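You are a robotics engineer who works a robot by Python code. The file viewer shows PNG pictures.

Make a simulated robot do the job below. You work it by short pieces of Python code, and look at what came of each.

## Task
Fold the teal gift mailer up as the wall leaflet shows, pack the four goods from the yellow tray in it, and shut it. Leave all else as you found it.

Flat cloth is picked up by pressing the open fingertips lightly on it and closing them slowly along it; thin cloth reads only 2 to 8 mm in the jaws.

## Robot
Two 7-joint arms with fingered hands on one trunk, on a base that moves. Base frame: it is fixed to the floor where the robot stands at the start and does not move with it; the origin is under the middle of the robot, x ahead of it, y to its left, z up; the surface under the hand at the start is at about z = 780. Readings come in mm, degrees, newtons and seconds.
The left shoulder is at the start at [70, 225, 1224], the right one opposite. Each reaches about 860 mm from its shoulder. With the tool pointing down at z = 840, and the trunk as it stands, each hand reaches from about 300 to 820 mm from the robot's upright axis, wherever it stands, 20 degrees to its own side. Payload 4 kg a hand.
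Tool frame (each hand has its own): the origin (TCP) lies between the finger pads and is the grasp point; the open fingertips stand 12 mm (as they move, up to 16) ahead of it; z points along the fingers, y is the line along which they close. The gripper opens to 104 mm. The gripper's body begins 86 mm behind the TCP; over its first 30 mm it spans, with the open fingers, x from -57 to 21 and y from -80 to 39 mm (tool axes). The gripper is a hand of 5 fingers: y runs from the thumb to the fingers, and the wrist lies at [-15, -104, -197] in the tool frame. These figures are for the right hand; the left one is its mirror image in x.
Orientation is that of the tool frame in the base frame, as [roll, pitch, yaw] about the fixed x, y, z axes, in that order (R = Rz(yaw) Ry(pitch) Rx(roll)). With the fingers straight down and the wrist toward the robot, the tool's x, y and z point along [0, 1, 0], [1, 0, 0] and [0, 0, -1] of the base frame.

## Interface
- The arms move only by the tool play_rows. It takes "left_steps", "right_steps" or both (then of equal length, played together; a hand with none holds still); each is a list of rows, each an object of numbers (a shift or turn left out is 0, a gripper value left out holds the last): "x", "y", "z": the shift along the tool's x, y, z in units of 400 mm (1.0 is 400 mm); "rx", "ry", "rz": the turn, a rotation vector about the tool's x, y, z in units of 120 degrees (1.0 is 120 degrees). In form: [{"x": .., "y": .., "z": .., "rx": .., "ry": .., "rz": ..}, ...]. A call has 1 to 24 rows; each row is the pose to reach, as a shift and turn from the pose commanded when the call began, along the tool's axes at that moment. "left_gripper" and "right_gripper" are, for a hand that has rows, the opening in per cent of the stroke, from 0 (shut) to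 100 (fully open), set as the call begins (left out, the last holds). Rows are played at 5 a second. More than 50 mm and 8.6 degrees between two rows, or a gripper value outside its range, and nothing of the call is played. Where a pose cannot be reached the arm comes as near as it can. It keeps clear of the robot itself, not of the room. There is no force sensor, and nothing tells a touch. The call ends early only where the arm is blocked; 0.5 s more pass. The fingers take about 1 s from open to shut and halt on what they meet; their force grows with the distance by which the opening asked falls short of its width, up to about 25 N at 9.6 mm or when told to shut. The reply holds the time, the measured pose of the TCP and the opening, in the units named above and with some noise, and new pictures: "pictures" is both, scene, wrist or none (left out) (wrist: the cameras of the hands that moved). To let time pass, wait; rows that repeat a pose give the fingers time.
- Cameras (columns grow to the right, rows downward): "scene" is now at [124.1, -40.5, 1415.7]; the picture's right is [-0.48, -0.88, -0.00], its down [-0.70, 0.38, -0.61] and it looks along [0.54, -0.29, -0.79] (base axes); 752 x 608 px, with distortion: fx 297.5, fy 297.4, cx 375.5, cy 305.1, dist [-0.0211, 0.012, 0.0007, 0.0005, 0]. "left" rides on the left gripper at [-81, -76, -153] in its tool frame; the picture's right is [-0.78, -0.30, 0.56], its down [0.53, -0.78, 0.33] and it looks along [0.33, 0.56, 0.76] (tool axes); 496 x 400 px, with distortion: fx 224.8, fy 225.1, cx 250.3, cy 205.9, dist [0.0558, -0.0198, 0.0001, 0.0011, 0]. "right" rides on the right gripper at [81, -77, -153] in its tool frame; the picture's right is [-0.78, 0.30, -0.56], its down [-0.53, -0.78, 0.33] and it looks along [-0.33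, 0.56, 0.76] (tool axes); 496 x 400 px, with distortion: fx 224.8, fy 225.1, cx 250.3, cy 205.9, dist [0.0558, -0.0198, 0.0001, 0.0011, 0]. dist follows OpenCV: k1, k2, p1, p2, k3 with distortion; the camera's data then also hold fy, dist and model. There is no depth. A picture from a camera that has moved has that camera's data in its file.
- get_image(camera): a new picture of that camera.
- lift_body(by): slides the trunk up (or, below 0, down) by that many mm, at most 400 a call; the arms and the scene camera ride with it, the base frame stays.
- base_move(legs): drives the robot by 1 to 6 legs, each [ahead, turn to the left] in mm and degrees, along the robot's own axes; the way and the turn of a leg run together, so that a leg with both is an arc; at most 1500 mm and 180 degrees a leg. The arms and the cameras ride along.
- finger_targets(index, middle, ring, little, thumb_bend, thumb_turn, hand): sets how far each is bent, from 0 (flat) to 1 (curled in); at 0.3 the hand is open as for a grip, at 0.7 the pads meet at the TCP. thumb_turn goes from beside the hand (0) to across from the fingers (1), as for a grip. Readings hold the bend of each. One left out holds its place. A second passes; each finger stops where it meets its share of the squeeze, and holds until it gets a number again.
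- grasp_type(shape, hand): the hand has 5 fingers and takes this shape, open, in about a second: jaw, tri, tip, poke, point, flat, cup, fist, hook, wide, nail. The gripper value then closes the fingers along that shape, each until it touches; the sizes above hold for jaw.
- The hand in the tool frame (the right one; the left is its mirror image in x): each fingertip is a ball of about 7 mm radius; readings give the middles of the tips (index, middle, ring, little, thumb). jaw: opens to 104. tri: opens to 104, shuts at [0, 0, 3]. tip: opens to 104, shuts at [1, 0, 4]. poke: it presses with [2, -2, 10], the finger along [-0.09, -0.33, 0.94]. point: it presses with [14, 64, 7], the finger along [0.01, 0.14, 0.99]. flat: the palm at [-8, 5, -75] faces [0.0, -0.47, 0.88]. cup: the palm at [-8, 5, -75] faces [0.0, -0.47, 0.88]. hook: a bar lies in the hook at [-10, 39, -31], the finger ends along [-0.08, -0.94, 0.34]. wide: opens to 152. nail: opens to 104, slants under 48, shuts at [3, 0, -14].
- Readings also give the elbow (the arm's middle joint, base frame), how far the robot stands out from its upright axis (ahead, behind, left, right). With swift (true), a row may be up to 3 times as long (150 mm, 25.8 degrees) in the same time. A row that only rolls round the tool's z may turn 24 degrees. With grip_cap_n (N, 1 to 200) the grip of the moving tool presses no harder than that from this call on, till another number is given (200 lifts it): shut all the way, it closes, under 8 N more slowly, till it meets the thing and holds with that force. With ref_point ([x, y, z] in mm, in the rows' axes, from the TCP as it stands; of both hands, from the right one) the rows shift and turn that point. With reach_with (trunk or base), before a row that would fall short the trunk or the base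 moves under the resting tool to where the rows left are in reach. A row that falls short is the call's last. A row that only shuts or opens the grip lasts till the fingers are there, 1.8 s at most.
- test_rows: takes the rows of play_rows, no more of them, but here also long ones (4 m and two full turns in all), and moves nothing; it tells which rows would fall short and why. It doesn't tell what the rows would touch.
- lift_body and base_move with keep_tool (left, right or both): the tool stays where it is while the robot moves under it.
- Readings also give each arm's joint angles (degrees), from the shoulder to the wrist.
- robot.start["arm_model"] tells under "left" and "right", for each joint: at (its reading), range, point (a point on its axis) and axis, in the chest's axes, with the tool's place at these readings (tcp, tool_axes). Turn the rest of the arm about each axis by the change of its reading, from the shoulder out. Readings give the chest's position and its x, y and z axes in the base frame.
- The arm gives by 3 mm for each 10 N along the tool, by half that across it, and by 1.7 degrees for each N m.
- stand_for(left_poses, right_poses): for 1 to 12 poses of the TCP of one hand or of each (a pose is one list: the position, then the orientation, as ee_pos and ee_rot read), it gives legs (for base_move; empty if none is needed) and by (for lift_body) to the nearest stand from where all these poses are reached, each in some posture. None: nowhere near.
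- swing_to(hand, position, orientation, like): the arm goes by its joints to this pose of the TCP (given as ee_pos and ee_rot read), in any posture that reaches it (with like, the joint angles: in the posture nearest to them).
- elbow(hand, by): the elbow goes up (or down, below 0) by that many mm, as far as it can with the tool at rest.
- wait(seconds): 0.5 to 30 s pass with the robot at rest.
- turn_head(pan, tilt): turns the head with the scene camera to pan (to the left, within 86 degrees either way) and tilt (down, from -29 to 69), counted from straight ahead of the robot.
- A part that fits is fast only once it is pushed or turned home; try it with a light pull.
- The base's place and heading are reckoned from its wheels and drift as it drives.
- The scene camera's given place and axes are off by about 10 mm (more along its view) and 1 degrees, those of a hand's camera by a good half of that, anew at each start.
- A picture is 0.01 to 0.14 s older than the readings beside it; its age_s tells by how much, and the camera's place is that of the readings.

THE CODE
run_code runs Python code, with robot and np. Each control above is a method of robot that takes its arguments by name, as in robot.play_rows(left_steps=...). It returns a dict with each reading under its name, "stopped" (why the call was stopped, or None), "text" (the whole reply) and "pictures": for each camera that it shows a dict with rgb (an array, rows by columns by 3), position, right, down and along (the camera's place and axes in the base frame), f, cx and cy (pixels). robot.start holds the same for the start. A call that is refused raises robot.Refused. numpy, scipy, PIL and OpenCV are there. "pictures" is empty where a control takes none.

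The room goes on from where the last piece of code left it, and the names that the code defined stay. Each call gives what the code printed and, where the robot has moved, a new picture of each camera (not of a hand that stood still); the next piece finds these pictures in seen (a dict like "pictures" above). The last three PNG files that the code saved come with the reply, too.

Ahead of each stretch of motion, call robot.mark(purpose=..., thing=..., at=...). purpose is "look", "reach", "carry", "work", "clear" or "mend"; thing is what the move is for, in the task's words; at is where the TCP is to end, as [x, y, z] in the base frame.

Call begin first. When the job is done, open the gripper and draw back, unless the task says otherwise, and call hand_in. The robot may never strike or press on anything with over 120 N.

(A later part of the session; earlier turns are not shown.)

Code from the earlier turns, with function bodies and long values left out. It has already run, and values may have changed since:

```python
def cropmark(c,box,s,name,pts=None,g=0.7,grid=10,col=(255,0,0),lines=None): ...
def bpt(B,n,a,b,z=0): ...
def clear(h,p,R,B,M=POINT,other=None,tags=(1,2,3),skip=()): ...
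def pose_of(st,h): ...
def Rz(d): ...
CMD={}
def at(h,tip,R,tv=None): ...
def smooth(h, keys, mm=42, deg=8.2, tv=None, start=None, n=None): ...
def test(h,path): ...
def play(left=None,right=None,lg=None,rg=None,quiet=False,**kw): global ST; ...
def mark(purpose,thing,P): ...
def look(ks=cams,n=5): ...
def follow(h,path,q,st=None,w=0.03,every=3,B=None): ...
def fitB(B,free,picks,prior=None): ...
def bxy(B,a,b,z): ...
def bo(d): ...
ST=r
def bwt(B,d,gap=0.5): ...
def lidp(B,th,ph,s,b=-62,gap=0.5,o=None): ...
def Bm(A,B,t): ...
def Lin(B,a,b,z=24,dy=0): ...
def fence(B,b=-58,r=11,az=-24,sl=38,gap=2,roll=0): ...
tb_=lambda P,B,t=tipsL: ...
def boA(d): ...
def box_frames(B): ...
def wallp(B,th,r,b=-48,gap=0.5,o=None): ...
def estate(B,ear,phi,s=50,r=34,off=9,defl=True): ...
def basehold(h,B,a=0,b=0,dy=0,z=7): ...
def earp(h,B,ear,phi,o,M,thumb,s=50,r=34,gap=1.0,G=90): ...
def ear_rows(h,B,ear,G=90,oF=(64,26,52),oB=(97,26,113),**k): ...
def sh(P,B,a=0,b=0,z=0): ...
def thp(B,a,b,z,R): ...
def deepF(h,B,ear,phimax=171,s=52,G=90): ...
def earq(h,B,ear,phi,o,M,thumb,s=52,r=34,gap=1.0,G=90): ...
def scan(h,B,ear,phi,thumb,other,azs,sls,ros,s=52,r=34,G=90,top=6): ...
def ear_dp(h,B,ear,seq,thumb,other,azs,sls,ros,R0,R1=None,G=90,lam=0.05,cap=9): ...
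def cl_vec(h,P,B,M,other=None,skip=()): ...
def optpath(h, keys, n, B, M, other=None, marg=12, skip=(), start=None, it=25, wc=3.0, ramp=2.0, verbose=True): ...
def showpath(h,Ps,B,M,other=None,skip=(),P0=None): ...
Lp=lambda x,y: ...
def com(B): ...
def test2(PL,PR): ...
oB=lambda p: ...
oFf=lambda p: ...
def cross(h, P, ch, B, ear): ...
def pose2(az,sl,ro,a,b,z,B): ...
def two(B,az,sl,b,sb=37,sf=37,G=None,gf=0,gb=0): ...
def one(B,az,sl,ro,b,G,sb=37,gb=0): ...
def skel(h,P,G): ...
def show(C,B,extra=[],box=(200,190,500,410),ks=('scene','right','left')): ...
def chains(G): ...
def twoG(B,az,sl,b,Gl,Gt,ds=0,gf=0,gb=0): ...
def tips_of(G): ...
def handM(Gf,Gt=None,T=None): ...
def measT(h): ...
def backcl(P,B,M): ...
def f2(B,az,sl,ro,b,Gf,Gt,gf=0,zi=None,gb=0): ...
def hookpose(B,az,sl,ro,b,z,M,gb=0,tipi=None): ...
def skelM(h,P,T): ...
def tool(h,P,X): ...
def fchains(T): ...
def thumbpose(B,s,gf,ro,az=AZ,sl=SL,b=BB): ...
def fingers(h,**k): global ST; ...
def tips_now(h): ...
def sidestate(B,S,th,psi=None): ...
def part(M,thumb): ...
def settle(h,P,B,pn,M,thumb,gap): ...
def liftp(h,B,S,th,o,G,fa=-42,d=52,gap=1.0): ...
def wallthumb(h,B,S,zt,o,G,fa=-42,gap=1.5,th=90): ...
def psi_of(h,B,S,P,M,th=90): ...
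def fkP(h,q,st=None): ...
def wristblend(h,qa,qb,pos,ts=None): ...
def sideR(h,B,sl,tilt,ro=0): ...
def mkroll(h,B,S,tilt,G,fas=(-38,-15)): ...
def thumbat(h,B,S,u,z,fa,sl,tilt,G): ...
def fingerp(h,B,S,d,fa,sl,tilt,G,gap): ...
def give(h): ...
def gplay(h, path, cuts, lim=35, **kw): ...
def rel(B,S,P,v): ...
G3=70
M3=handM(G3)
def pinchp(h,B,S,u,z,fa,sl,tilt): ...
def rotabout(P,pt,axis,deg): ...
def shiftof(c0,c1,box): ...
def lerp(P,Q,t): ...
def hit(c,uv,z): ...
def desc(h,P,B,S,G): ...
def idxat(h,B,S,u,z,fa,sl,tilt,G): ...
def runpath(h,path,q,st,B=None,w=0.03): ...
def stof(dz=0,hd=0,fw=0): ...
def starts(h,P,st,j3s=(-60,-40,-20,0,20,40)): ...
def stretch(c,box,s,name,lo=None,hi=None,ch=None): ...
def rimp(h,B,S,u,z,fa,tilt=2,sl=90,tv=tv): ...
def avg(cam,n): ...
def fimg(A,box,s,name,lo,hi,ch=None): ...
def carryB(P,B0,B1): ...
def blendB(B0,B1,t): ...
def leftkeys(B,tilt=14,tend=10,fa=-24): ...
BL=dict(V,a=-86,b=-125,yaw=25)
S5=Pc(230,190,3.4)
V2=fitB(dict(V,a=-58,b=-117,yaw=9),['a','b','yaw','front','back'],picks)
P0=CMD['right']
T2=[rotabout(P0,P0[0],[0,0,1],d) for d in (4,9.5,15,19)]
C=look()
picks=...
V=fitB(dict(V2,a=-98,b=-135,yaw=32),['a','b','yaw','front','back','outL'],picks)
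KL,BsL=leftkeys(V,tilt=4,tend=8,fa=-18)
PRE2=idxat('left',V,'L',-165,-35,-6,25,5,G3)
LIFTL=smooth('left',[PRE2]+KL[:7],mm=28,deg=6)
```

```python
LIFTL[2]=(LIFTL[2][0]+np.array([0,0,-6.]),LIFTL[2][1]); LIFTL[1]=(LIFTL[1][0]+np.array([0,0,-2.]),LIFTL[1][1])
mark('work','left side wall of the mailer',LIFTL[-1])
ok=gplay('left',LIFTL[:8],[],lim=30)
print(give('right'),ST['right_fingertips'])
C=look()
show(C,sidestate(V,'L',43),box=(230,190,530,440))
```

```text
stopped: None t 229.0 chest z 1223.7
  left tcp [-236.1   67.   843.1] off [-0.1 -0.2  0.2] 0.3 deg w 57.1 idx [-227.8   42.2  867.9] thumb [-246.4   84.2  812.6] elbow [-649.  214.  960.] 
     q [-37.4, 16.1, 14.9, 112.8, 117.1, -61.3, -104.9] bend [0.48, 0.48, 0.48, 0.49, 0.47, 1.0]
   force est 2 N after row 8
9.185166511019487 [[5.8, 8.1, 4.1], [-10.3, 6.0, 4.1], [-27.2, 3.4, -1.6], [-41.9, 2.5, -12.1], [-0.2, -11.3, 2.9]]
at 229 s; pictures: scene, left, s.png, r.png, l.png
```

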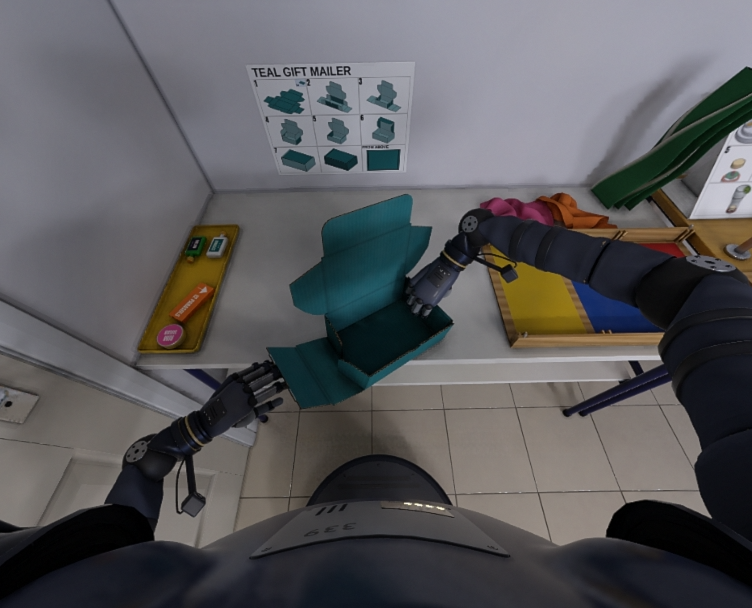

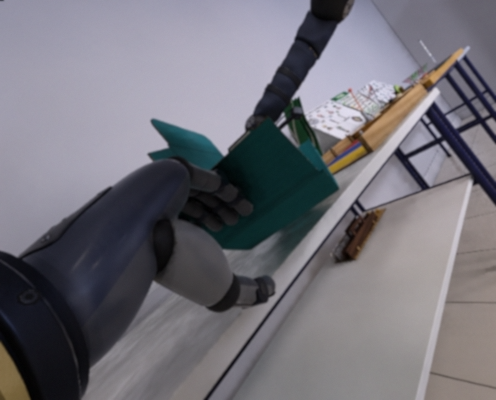

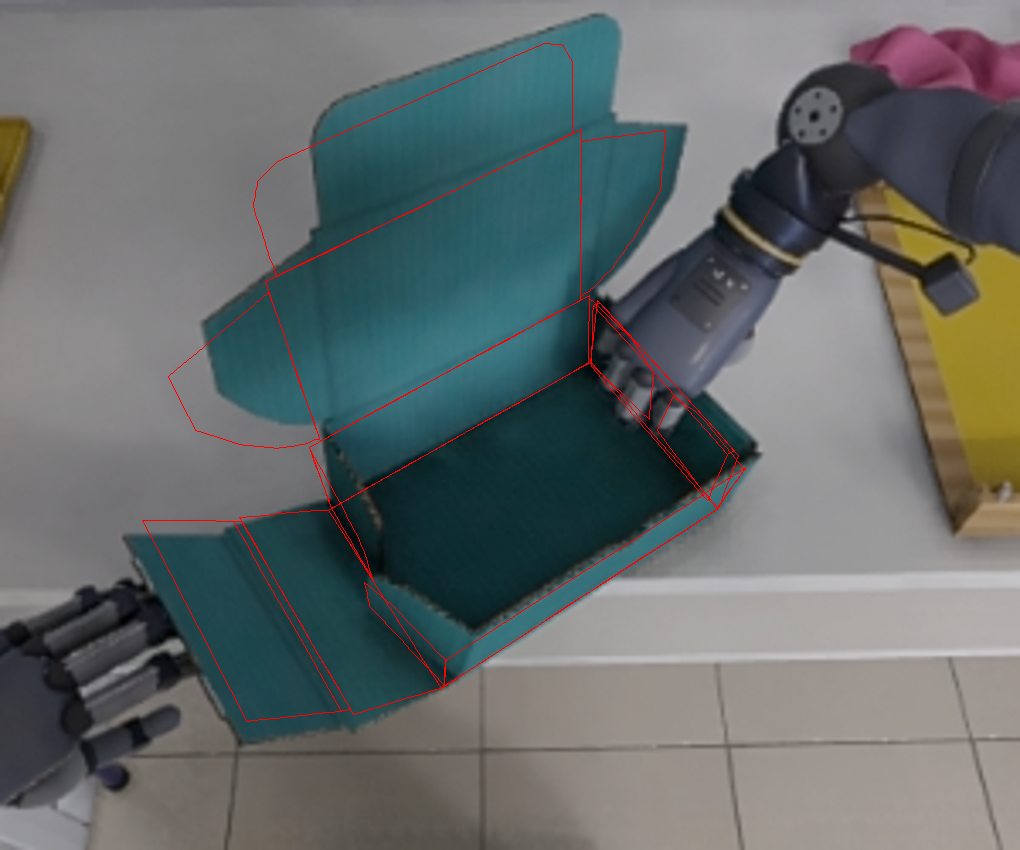

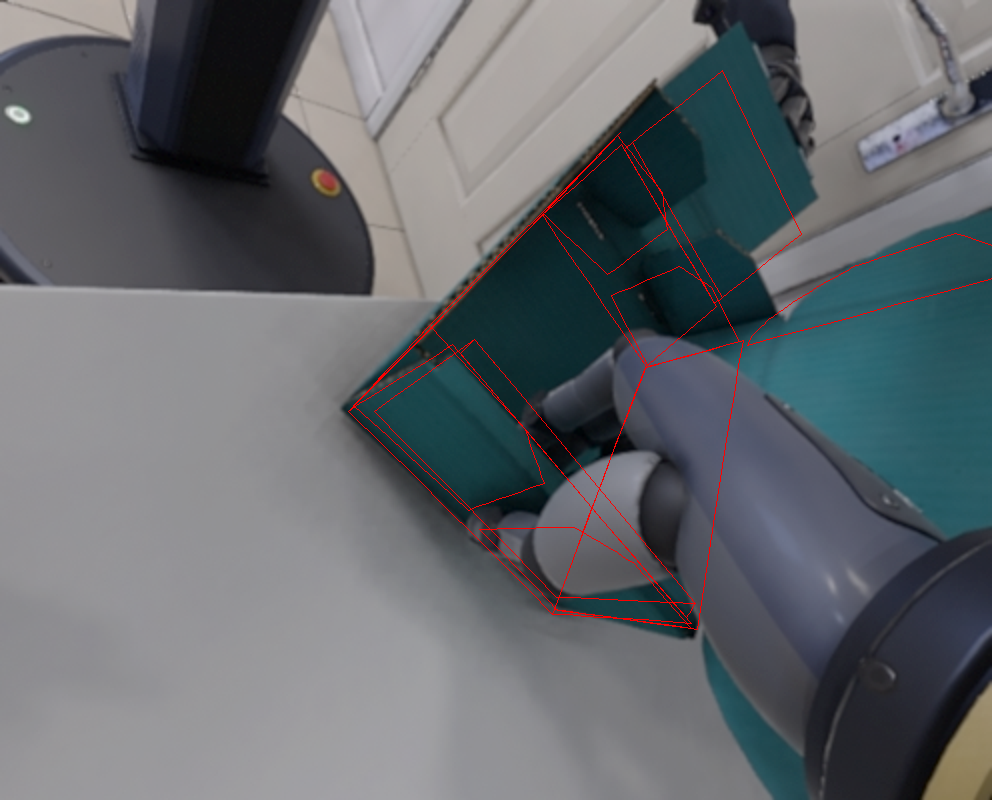

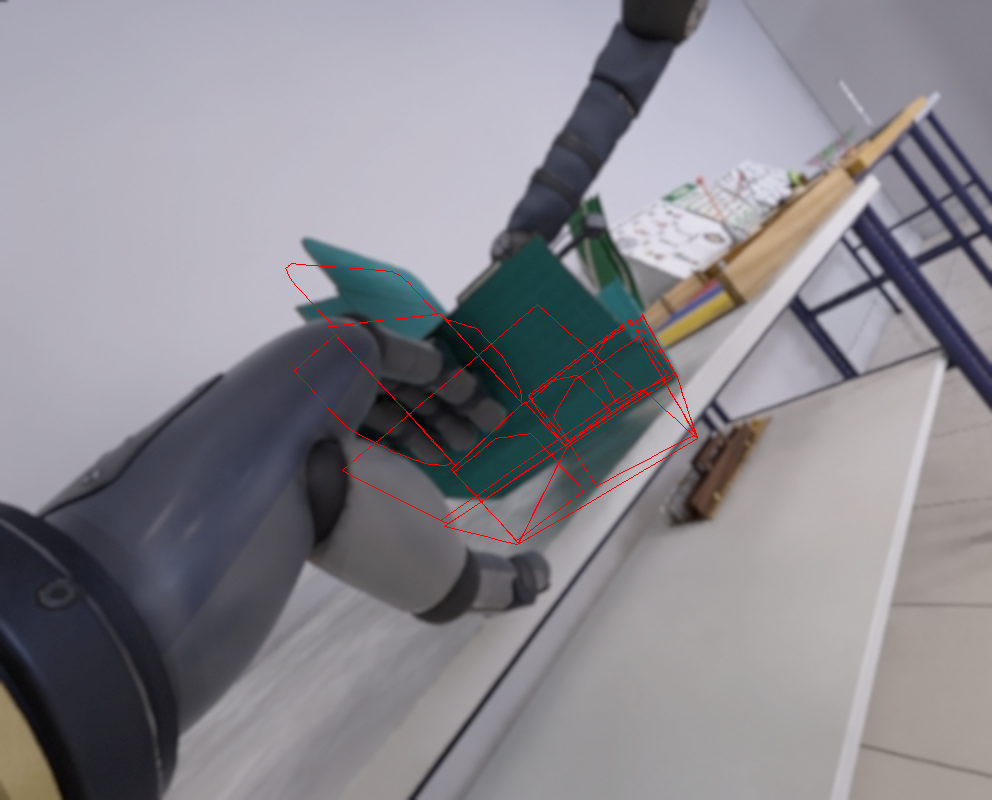

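```python
picks=[(C['scene'],'inL',(-67.5,268.5),S5(241,743)),(C['scene'],'inL',(67.5,268.5),S5(124,536)),(C['scene'],'base',(-74.5,113),S5(455,679)),(C['scene'],'front',(-149,-111),S5(757,456)),(C['scene'],'front',(-149,111),S5(470,632)),(C['scene'],'outL',(-74.5,189),S5(352,729)),(C['scene'],'outL',(74.5,189),S5(226,528)),
(C['scene'],'dustR',(265,-168),S5(686,125)),(C['scene'],'dustL',(265,168),S5(203,322)),(C['right'],'base',(-74.5,-113),Lp(342,408)),(C['right'],'front',(-149,111),Lp(656,82)),(C['right'],'outR',(74.5,-189),Lp(693,638)),(C['right'],'inL',(-67.5,268.5),Lp(740,23)),(C['right'],'inL',(67.5,268.5),Lp(817,197)),(C['left'],'inL',(-67.5,268.5),Lp(537,236)),(C['left'],'base',(-74.5,113),Lp(677,379))]
V3=fitB(dict(V,roll=10,dz=20,outL=30,rimL=5,inL=5),['a','b','yaw','roll','dz','outL','rimL','inL'],picks,prior=dict(rimL=10,inL=10))
show(C,V3,box=(230,190,530,440),ks=('scene',))
# where it lands when let down about its right bottom edge
e=bpt(V3,'base',0,-113); Vd=dict(V3,roll=0,dz=0); c=e[:2]+(Rz(V3['yaw'])@np.array([0,113.,0]))[:2]; Vd.update(a=c[0],b=c[1]); print(e,Vd)
MH=handM(51)
PIN=at('right',bxy(Vd,-8,-113+33,9),sideR('right',Vd,94,1),np.array([6,25.5,4.]))
for Bx in (V3,Vd): print(clear('right',*PIN,Bx,MH,tags=(0,1,2,3),skip=('base',)))
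pth=smooth('right',[PIN],mm=9,deg=5); print(len(pth),test('right',pth))
showpath('right',pth,V3,MH,skip=('base',))
```

```text
{'a': -101.9, 'b': -133.3, 'yaw': 34.7, 'back': 84.6, 'front': 83.1, 'earFR': 89, 'earFL': 78, 'earBR': 87.5, 'lid': 0, 'earBL': 87, 'outR': 90.7, 'rimR': 68, 'inR': 113, 'outL': 21.1, 'roll': 8.0, 'dz': 18.5, 'rimL': 10.5, 'inL': 13.1} res [1.  0.8 0.6 2.1 3.1 0.6 0.6 1.  0.8 2.  2.3 0.7 1.  2.3 1.7 2.3]
[ -38.2  -225.3   781.87] {'a': np.float64(-102.52604137834126), 'b': np.float64(-132.39588143002226), 'yaw': 34.7, 'back': 84.6, 'front': 83.1, 'earFR': 89, 'earFL': 78, 'earBR': 87.5, 'lid': 0, 'earBL': 87, 'outR': 90.7, 'rimR': 68, 'inR': 113, 'outL': 21.1, 'roll': 0, 'dz': 0, 'rimL': 10.5, 'inL': 13.1}
[(-3.9, 'outR', 2), (-3.9, 'rimR', 2), (-0.1, 'inR', 2)]
[(1.6, 'table', 0), (6.2, 'outR', 2), (6.2, 'rimR', 2)]
4 every row is in reach
   0 [ -45. -227.  811.] d 5 2.6 [(10.3, 'outR', 0), (11.9, 'earFR', 0)]
   1 [ -45. -224.  804.] d 7 3.7 [(6.2, 'outR', 2), (6.2, 'rimR', 2)]
   2 [ -44. -222.  798.] d 7 3.7 [(0.8, 'outR', 2), (0.8, 'rimR', 2)]
   3 [ -44. -220.  793.] d 5 2.6 [(-3.9, 'outR', 2), (-3.9, 'rimR', 2)]
at 229 s; pictures: scene, s.png
```

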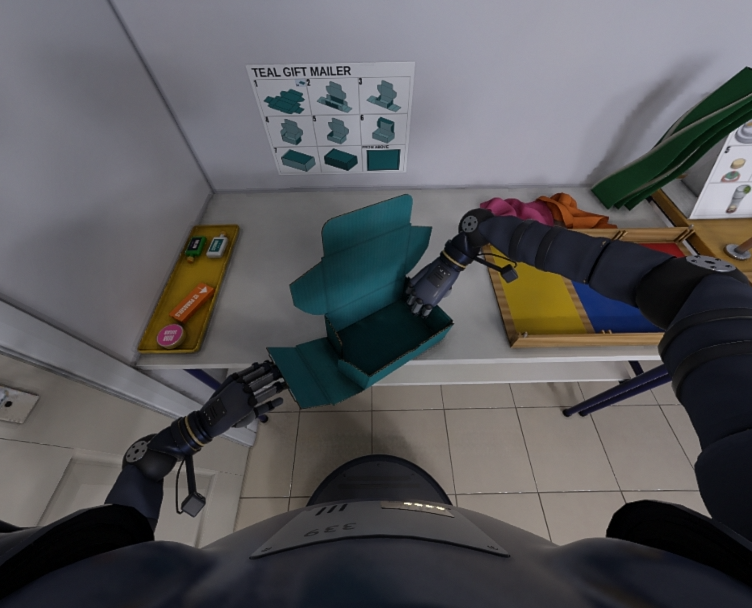

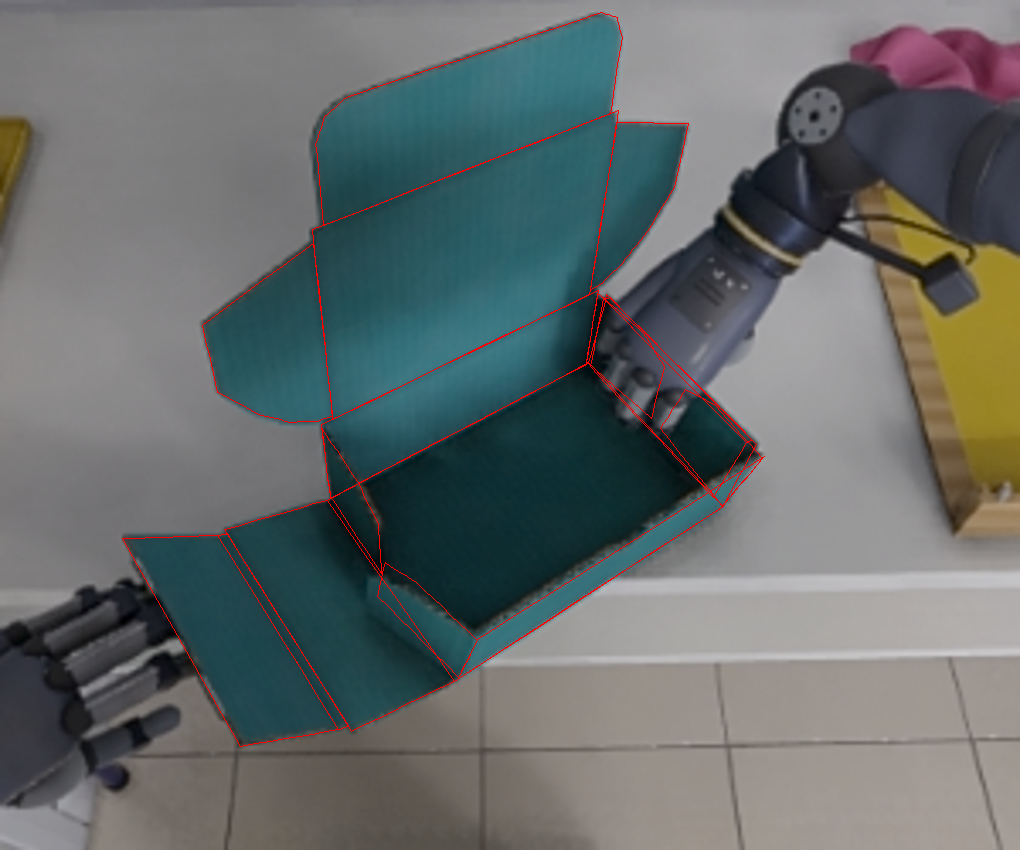

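```python
PIN=at('right',bxy(Vd,-8,-113+28,9),sideR('right',Vd,93,1),np.array([6,25.5,4.]))
PIN2=(PIN[0]+np.array([0,0,-6.]),PIN[1])
pth=[CMD['right']]+smooth('right',[PIN],mm=9,deg=5)+[PIN2]
mark('work','floor of the mailer',PIN2)
ok=gplay('right',pth,[len(pth)-1],lim=35,rg=36)
print(ST['right_fingertips'],give('left'))
C=look()
show(C,sidestate(Vd,'L',40),box=(230,190,530,440))
```

```text
stopped: None t 231.5 chest z 1223.9
  right tcp [ -45.1 -223.2  798.8] off [-3.6  1.   6.1] 0.5 deg w 37.7 idx [ -63.2 -207.7  794.8] thumb [ -29.5 -245.4  797. ] elbow [-204. -477. 1112.] 
     q [67.8, 28.2, -93.2, 68.2, 113.2, -69.0, -96.0] bend [0.58, 0.57, 0.56, 0.56, 0.55, 1.0]
   force est 31 N after row 5
stopped: None t 232.2 chest z 1223.7
  right tcp [ -42.4 -223.1  798.4] off [-0.9  1.2 11.7] 1.0 deg w 37.7 idx [ -60.9 -208.6  794.4] thumb [ -26.8 -245.2  796.3] elbow [-205. -474. 1107.] 
     q [67.5, 27.8, -92.9, 67.2, 113.5, -69.4, -96.6] bend [0.58, 0.56, 0.56, 0.56, 0.55, 1.0]
   force est 40 N after row 6
stopped: None t 232.9 chest z 1223.4
  right tcp [ -42.3 -225.5  799.7] off [-0.  -2.2  3.7] 0.4 deg w 37.0 idx [ -61.3 -207.   795.4] thumb [ -26.7 -247.6  797.5] elbow [-207. -479. 1108.] 
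     q [67.5, 28.1, -92.5, 67.4, 113.6, -70.0, -96.7] bend [0.55, 0.55, 0.56, 0.56, 0.55, 1.0]
GUARD: relieved
[[5.1, 26.2, 3.5], [-11.5, 26.0, 3.4], [-26.3, 25.5, 0.0], [-43.7, 29.0, -12.7], [-0.1, -27.0, 3.0]] 13.071432540434861
at 233 s; pictures: scene, right, s.png, r.png, l.png
```

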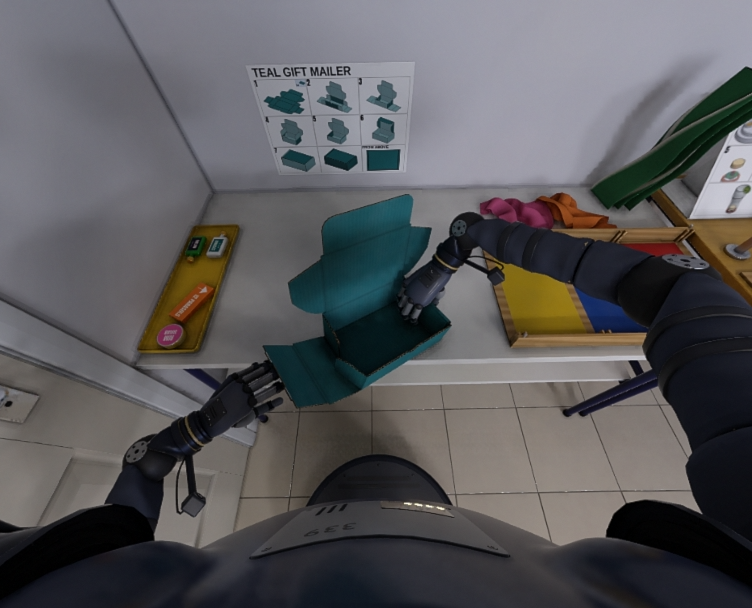

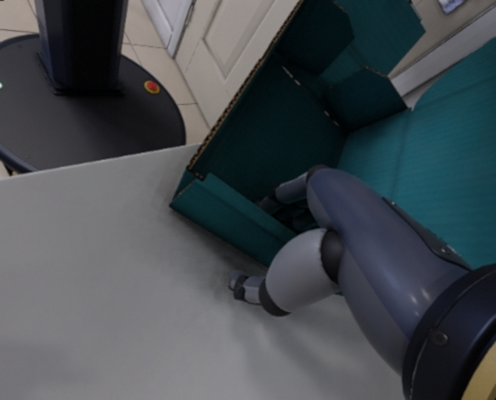

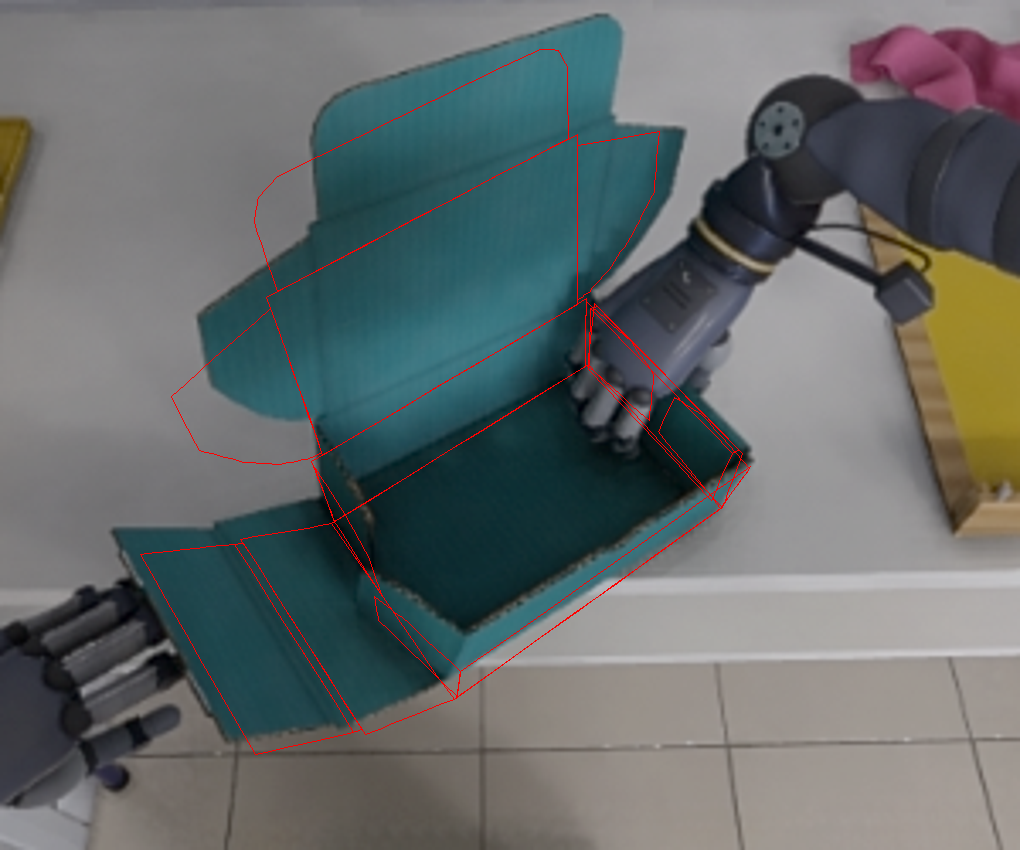

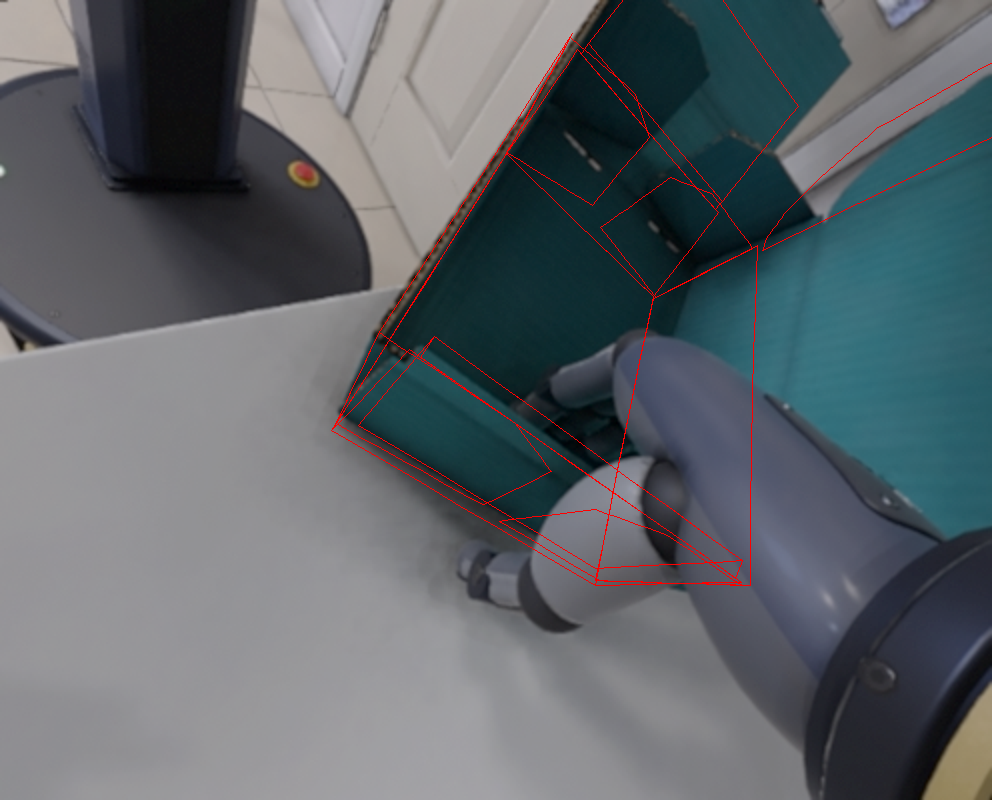

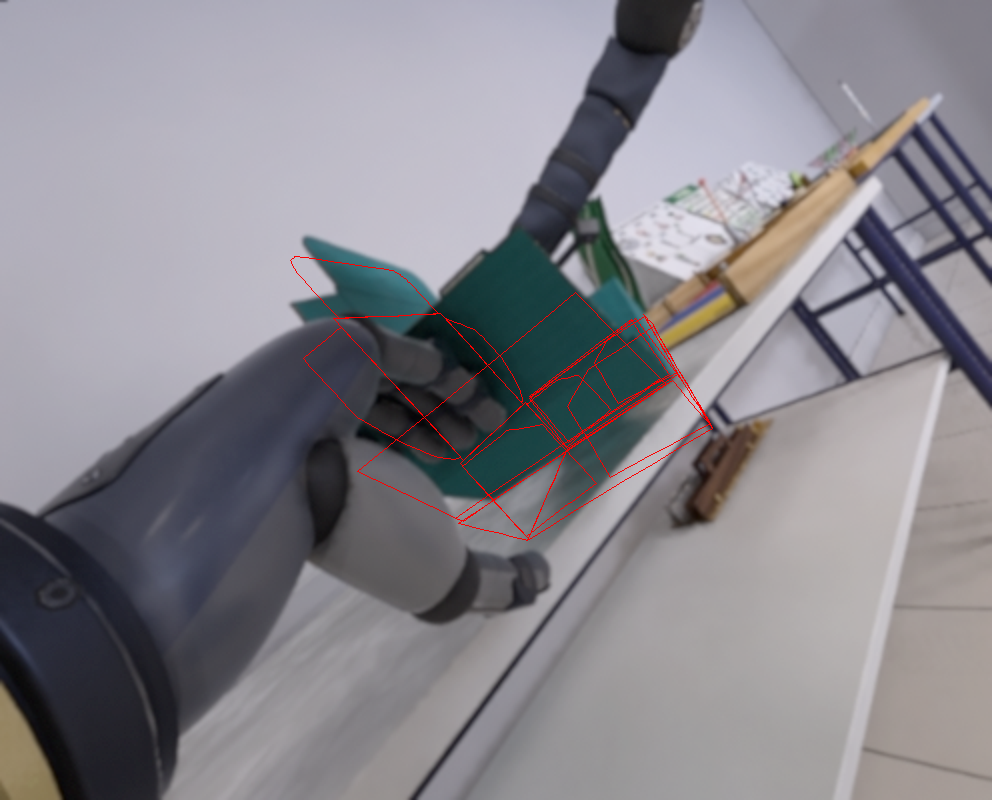

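```python
picks=[(C['scene'],'inL',(-67.5,268.5),S5(230,740)),(C['scene'],'inL',(67.5,268.5),S5(112,529)),(C['scene'],'base',(-74.5,113),S5(447,675)),(C['scene'],'front',(-149,-111),S5(751,458)),(C['scene'],'front',(-149,111),S5(463,631)),(C['scene'],'outL',(74.5,189),S5(215,522)),
(C['scene'],'dustR',(265,-168),S5(685,129)),(C['scene'],'dustL',(265,168),S5(199,316)),(C['right'],'base',(-74.5,-113),Lp(338,411)),(C['right'],'front',(-149,-111),Lp(375,335)),(C['right'],'inL',(67.5,268.5),Lp(849,62)),(C['left'],'inL',(-67.5,268.5),Lp(519,229)),(C['left'],'base',(-74.5,113),Lp(672,377))]
V3=fitB(V3,['a','b','yaw','roll','dz','outL','rimL','inL'],picks,prior=dict(rimL=10,inL=10))
e=bpt(V3,'base',0,-113); Vd=dict(V3,roll=0,dz=0); c=e[:2]+(Rz(V3['yaw'])@np.array([0,113.,0]))[:2]; Vd.update(a=float(c[0]),b=float(c[1])); print(e,Vd['a'],Vd['b'])
Pa=pose_of(ST,'right'); print('now',clear('right',*Pa,V3,MH,tags=(0,1,2,3)))
Rr,tt=box_frames(V3)['rimR']
for a_ in (-30,-10,10,30): print(((bpt(V3,'rimR',a_,-192.5,-1)-Pa[0])@Pa[1]).round())
MW=handM(118)
for sl in (98,104,110):
  for u in (35,42,50):
    P=at('right',bxy(Vd,-8,-113+u,9),sideR('right',Vd,sl,1),np.array([6,59,3.]))
    print(sl,u,[clear('right',*P,Bx,MW,tags=(1,2,3),skip=('base','table'))[0] for Bx in (V3,Vd)],[((bpt(Bx,'rimR',-5,-192.5,-1)-P[0])@P[1]).round() for Bx in (V3,Vd)])
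```

```text
{'a': -104.7, 'b': -128.9, 'yaw': 34.2, 'back': 84.6, 'front': 83.1, 'earFR': 89, 'earFL': 78, 'earBR': 87.5, 'lid': 0, 'earBL': 87, 'outR': 90.7, 'rimR': 68, 'inR': 113, 'outL': 19.5, 'roll': 9.0, 'dz': 22.6, 'rimL': 9.9, 'inL': 16.3} res [1.2 0.9 1.9 2.6 2.7 1.6 1.6 0.9 2.1 0.8 2.2 0.3 0.8]
[ -41.97 -221.21  784.02] -105.48198023889324 -127.7493510206144
now [(-0.7, 'base', 0), (8.7, 'outR', 2), (8.7, 'rimR', 2)]
[ 27.  -7. -62.]
[  7.  -7. -62.]
[-13.  -7. -62.]
[-33.  -7. -62.]
98 35 [(0.1, 'inR', 2), (-0.6, 'inR', 2)] [array([  2.,   6., -65.]), array([  2.,  18., -62.])]
98 42 [(4.5, 'inR', 2), (1.3, 'inR', 2)] [array([  2.,  -1., -64.]), array([  2.,  11., -61.])]
98 50 [(9.4, 'inR', 2), (5.8, 'inR', 2)] [array([  2.,  -9., -63.]), array([  2.,   4., -60.])]
104 35 [(8.3, 'inR', 2), (4.4, 'inR', 2)] [array([  2.,  -1., -59.]), array([  2.,  12., -57.])]
104 42 [(13.6, 'inR', 2), (8.5, 'inR', 2)] [array([  2.,  -8., -57.]), array([  2.,   5., -56.])]
104 50 [(12.3, 'outR', 2), (13.8, 'inR', 2)] [array([  2., -16., -55.]), array([  2.,  -3., -54.])]
110 35 [(17.1, 'inR', 2), (11.1, 'inR', 2)] [array([  2.,  -7., -52.]), array([  2.,   6., -52.])]
110 42 [(17.1, 'outR', 2), (16.3, 'inR', 2)] [array([  2., -14., -50.]), array([  2.,  -1., -50.])]
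110 50 [(13.0, 'outR', 2), (22.2, 'inR', 2)] [array([  2., -21., -47.]), array([  2.,  -8., -47.])]
at 233 s; pictures: none, as the robot has not moved
```

```python
Vd.update(a=-104.5,b=-128.5)
def pinp(z,u=48,sl=106): return at('right',bxy(Vd,-8,-113+u,z),sideR('right',Vd,sl,1),np.array([6,59,3.]))
PIN=pinp(12); PIN2=pinp(6.5)
pth=smooth('right',[pinp(24,50,103),pinp(22)],mm=9,deg=4)
print(test('right',pth+[PIN,PIN2])); follow('right',pth+[PIN2],np.array(ST['right_joint angles']),B=Vd,every=3)
showpath('right',pth,V3,[handM(g) for g in np.linspace(60,118,len(pth))],skip=('base',))
mark('mend','floor of the mailer',PIN2)
ok=gplay('right',pth+[pinp(17),PIN,PIN2],[len(pth)+2],lim=30,rg=100)
print(ST['right_fingertips'],give('left'))
C=look()
show(C,sidestate(Vd,'L',40),box=(230,190,530,440))
```

```text
every row is in reach
   0 [ 67.  28. -91.  69. 110. -70. -94.] err 0.0 elbow [-208. -478. 1106.] (48, 'dustR')
   3 [ 69.  30. -90.  78.  98. -70. -82.] err 0.0 elbow [-207. -484. 1115.] (57, 'dustR')
   5 [ 67.  29. -89.  77.  93. -70. -81.] err 0.0 elbow [-209. -479. 1105.] (49, 'dustR')
   0 [ -42. -224.  801.] d 6 1.7 [(8.5, 'outR', 2), (8.5, 'rimR', 2)]
   1 [ -41. -226.  809.] d 8 2.8 [(14.4, 'outR', 2), (14.4, 'rimR', 2)]
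   2 [ -40. -228.  816.] d 7 3.5 [(18.4, 'table', 0), (20.3, 'outR', 2)]
   3 [ -39. -229.  819.] d 3 3.5 [(17.6, 'table', 0), (23.2, 'outR', 1)]
   4 [ -38. -230.  820.] d 1 2.5 [(14.4, 'table', 0), (24.8, 'outR', 2)]
stopped: None t 234.8 chest z 1222.8
  right tcp [ -39.5 -228.6  815.4] off [-1.2  1.1  5.9] 1.2 deg w 97.1 idx [ -75.2 -185.4  797.3] thumb [  -7.1 -275.6  829.7] elbow [-199. -483. 1137.] 
     q [74.2, 29.0, -99.3, 78.6, 102.3, -64.6, -81.8] bend [0.3, 0.3, 0.3, 0.33, 0.34, 0.97]
   force est 20 N after row 7
stopped: None t 235.5 chest z 1222.7
  right tcp [ -39.9 -227.9  810.3] off [-1.6  1.8  6.3] 1.6 deg w 97.9 idx [ -75.8 -184.7  792.6] thumb [  -7.4 -274.9  824.2] elbow [-197. -480. 1135.] 
     q [73.5, 28.8, -99.2, 77.7, 102.5, -64.4, -82.6] bend [0.3, 0.29, 0.3, 0.33, 0.34, 0.97]
   force est 23 N after row 8
[[5.5, 58.5, 3.0], [-10.9, 61.1, 2.9], [-26.8, 59.8, 0.0], [-42.4, 55.0, -17.7], [-0.4, -58.8, 0.9]] 12.63458058144186
at 236 s; pictures: scene, right, s.png, r.png, l.png
```

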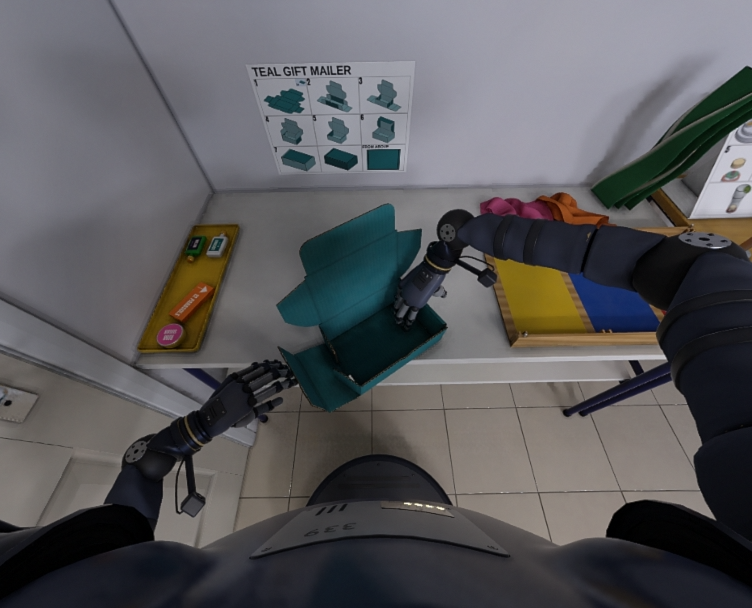

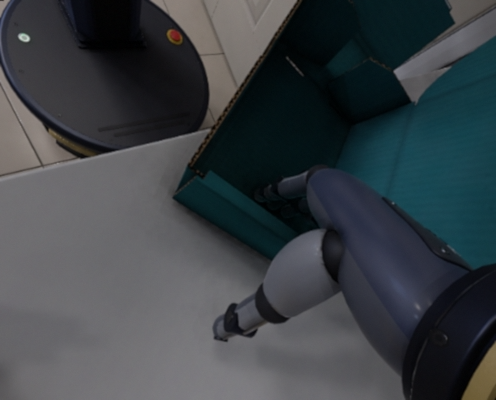

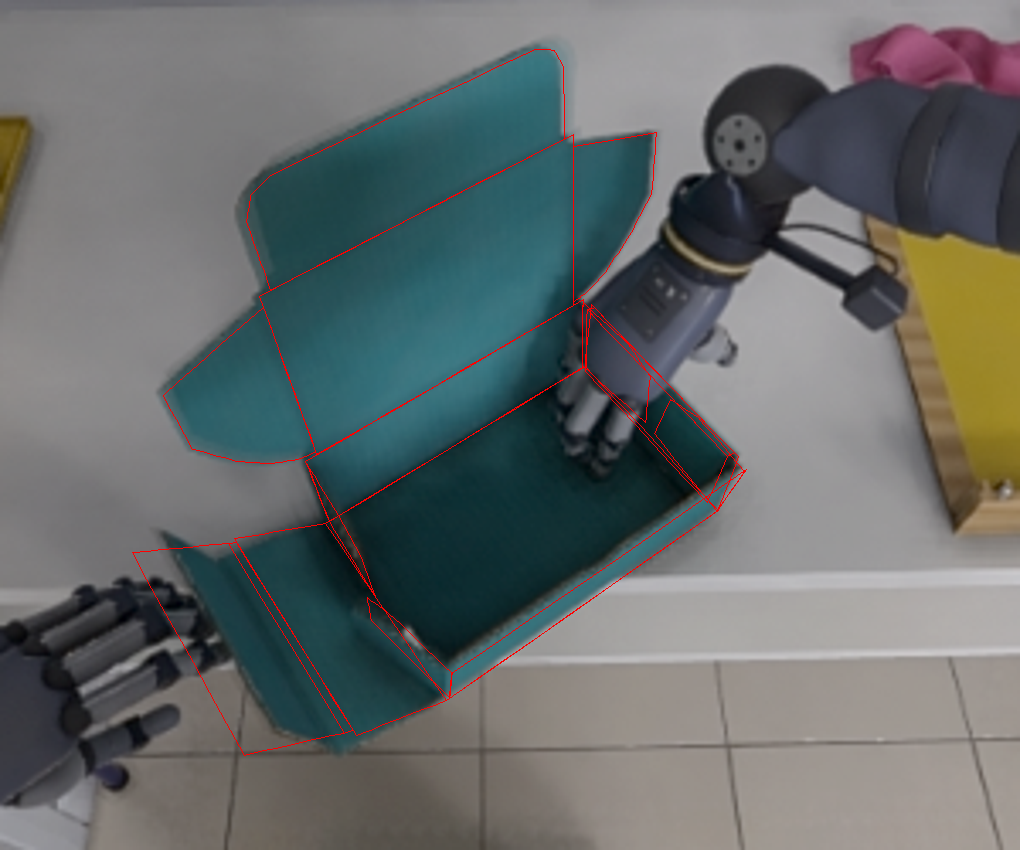

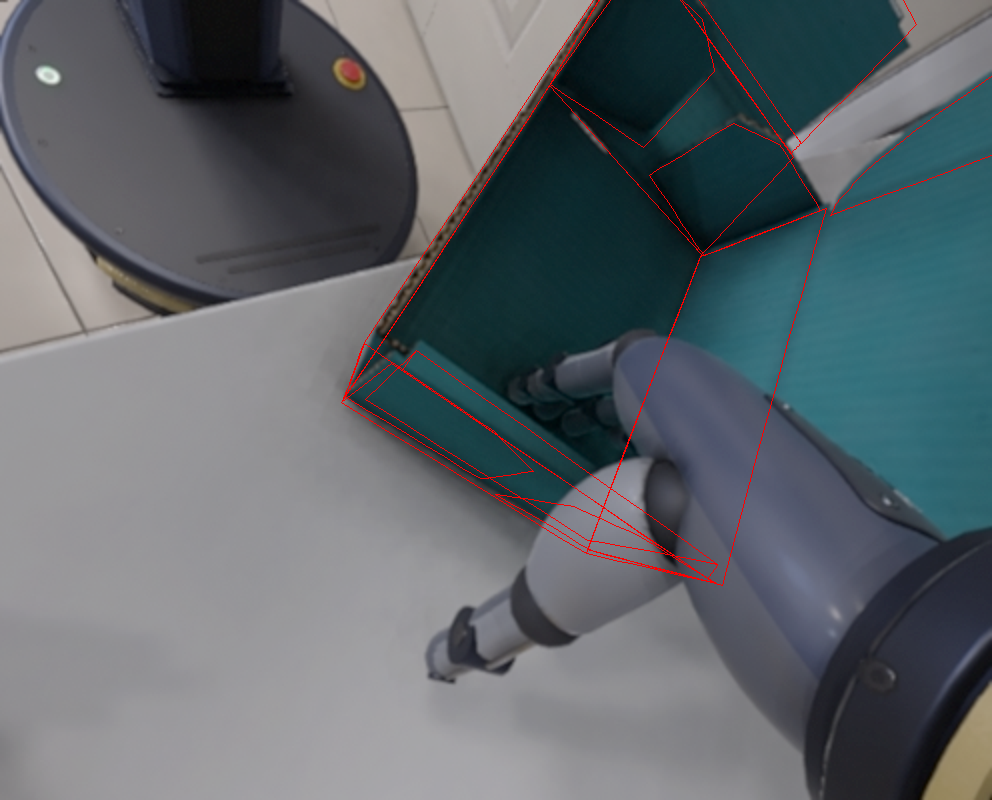

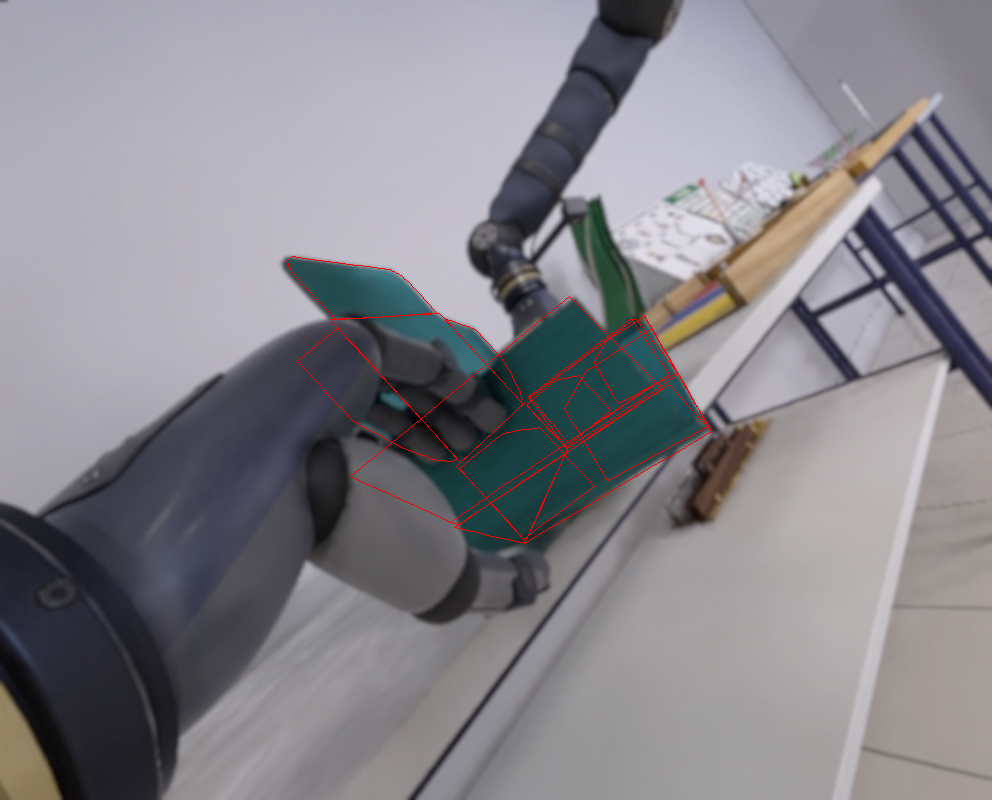

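```python
C=look(n=6)
cropmark(C['scene'],(255,330,385,425),8,'a.png',grid=10,g=0.6)
cropmark(C['left'],(180,120,380,300),5,'b.png',grid=10,g=0.6)
cropmark(C['right'],(270,0,480,140),4.5,'c.png',grid=10,g=0.6)
```

```text
at 236 s; pictures: a.png, b.png, c.png
```

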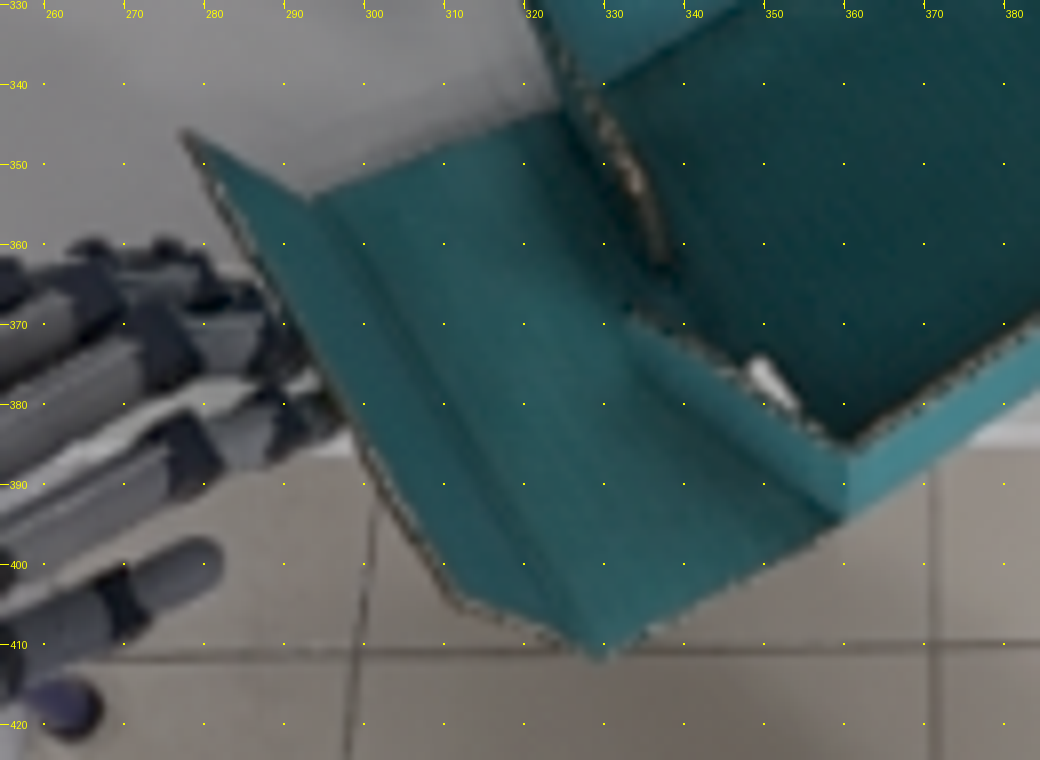

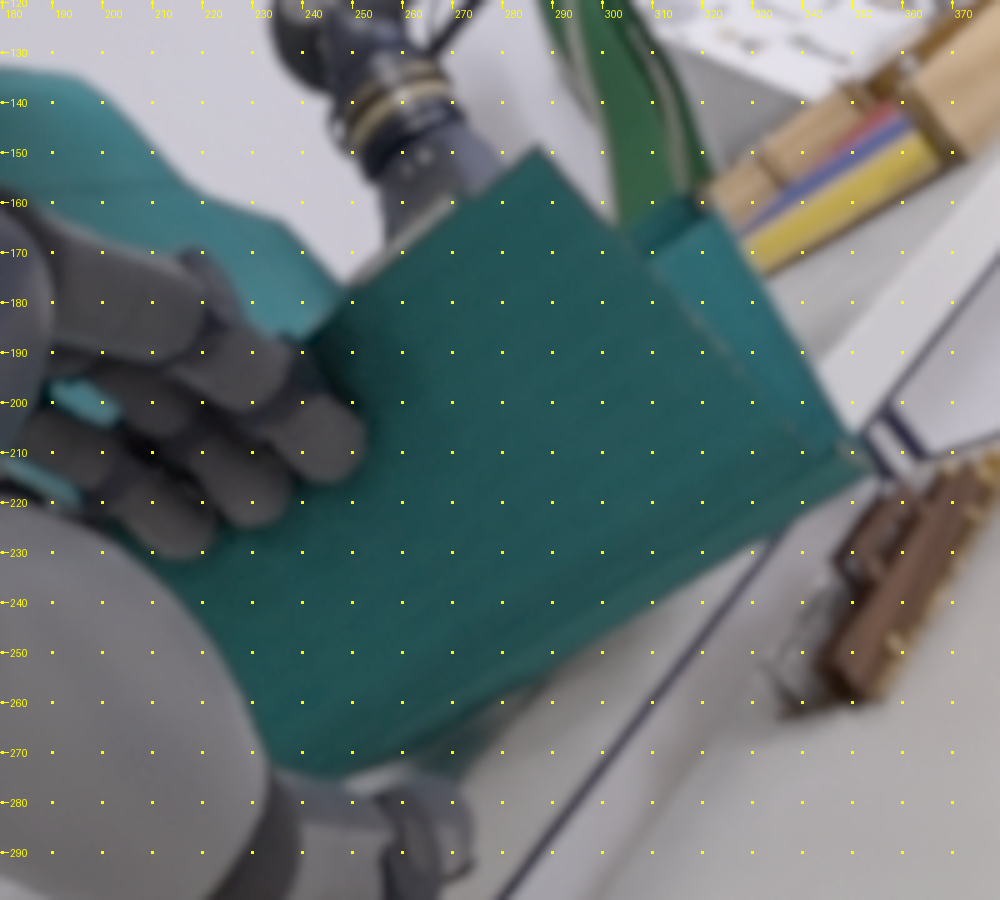

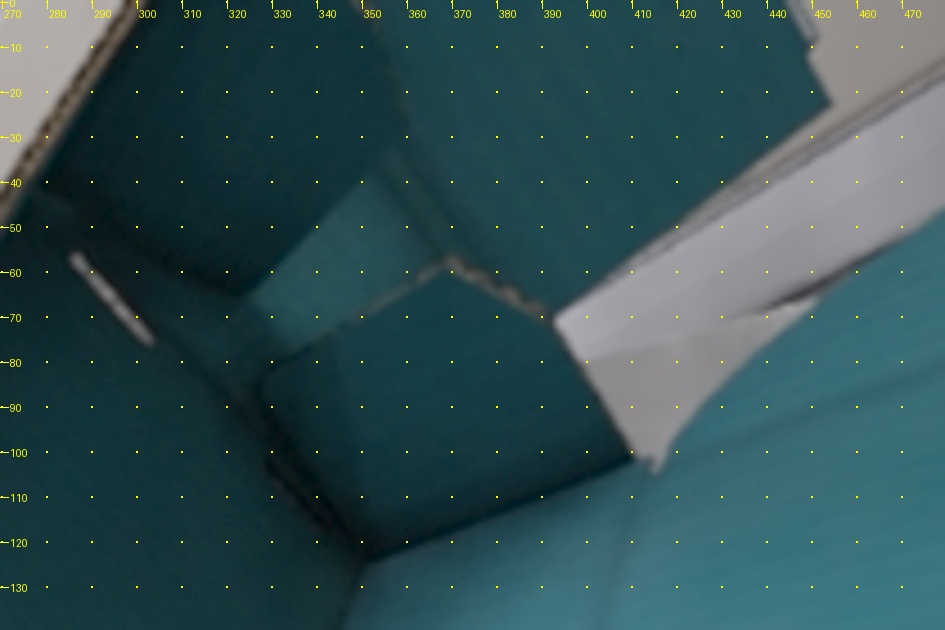

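```python
picks=[(C['scene'],'inL',(-67.5,268.5),(311.5,404.5)),(C['scene'],'inL',(67.5,268.5),(277.5,346)),(C['scene'],'base',(-74.5,113),(360,394.5)),(C['scene'],'front',(-149,111),(360,385.5)),(C['scene'],'outL',(74.5,189),(294.5,354)),(C['scene'],'outL',(-74.5,189),(330,412.3)),
(C['scene'],'front',(-149,-111),S5(741,465)),(C['scene'],'dustR',(265,-168),S5(656,131)),(C['scene'],'dustL',(265,168),S5(162,395)),(C['right'],'base',(-74.5,-113),Lp(344,397)),(C['right'],'inL',(67.5,268.5),(454,23)),(C['right'],'base',(74.5,111),(352,124.5)),(C['left'],'inL',(-67.5,268.5),(287,149)),(C['left'],'outL',(-74.5,189),(347,207)),(C['left'],'base',(-74.5,113),(354,215))]
V=fitB(dict(Vd,outL=28,rimL=25,inL=25),['a','b','yaw','outL','rimL','inL','front','back'],picks,prior=dict(rimL=20,inL=20))
show(C,V,box=(230,190,530,440),ks=('scene','left'))
Pa=pose_of(ST,'left'); print(desc('left',Pa,V,'L',G3))
Rr,tt=box_frames(V)['inL']
for t in ST['left_fingertips']: print((((Pa[0]+Pa[1]@np.array(t))-tt)@Rr-np.array([0,196,0])).round(1))
```

```text
{'a': -105.6, 'b': -126.9, 'yaw': 34.1, 'back': 84.5, 'front': 87.0, 'earFR': 89, 'earFL': 78, 'earBR': 87.5, 'lid': 0, 'earBL': 87, 'outR': 90.7, 'rimR': 68, 'inR': 113, 'outL': 24.9, 'roll': 0, 'dz': 0, 'rimL': 13.3, 'inL': 40.2} res [0.3 0.9 1.6 0.4 0.5 0.5 0.7 1.  0.8 0.8 1.2 2.8 0.7 1.9 1.7]
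([0.0, 142.0, 37.0], [-7.0, 98.0, 91.0], 'slope 38', 'tilt 3')
[ -7.6  57.5 -11.6]
[ 10.   58.1 -12. ]
[ 25.9  62.2 -13.8]
[ 41.3  74.  -21.5]
[  0.4  12.3 -66.9]
at 236 s; pictures: s.png, l.png
```

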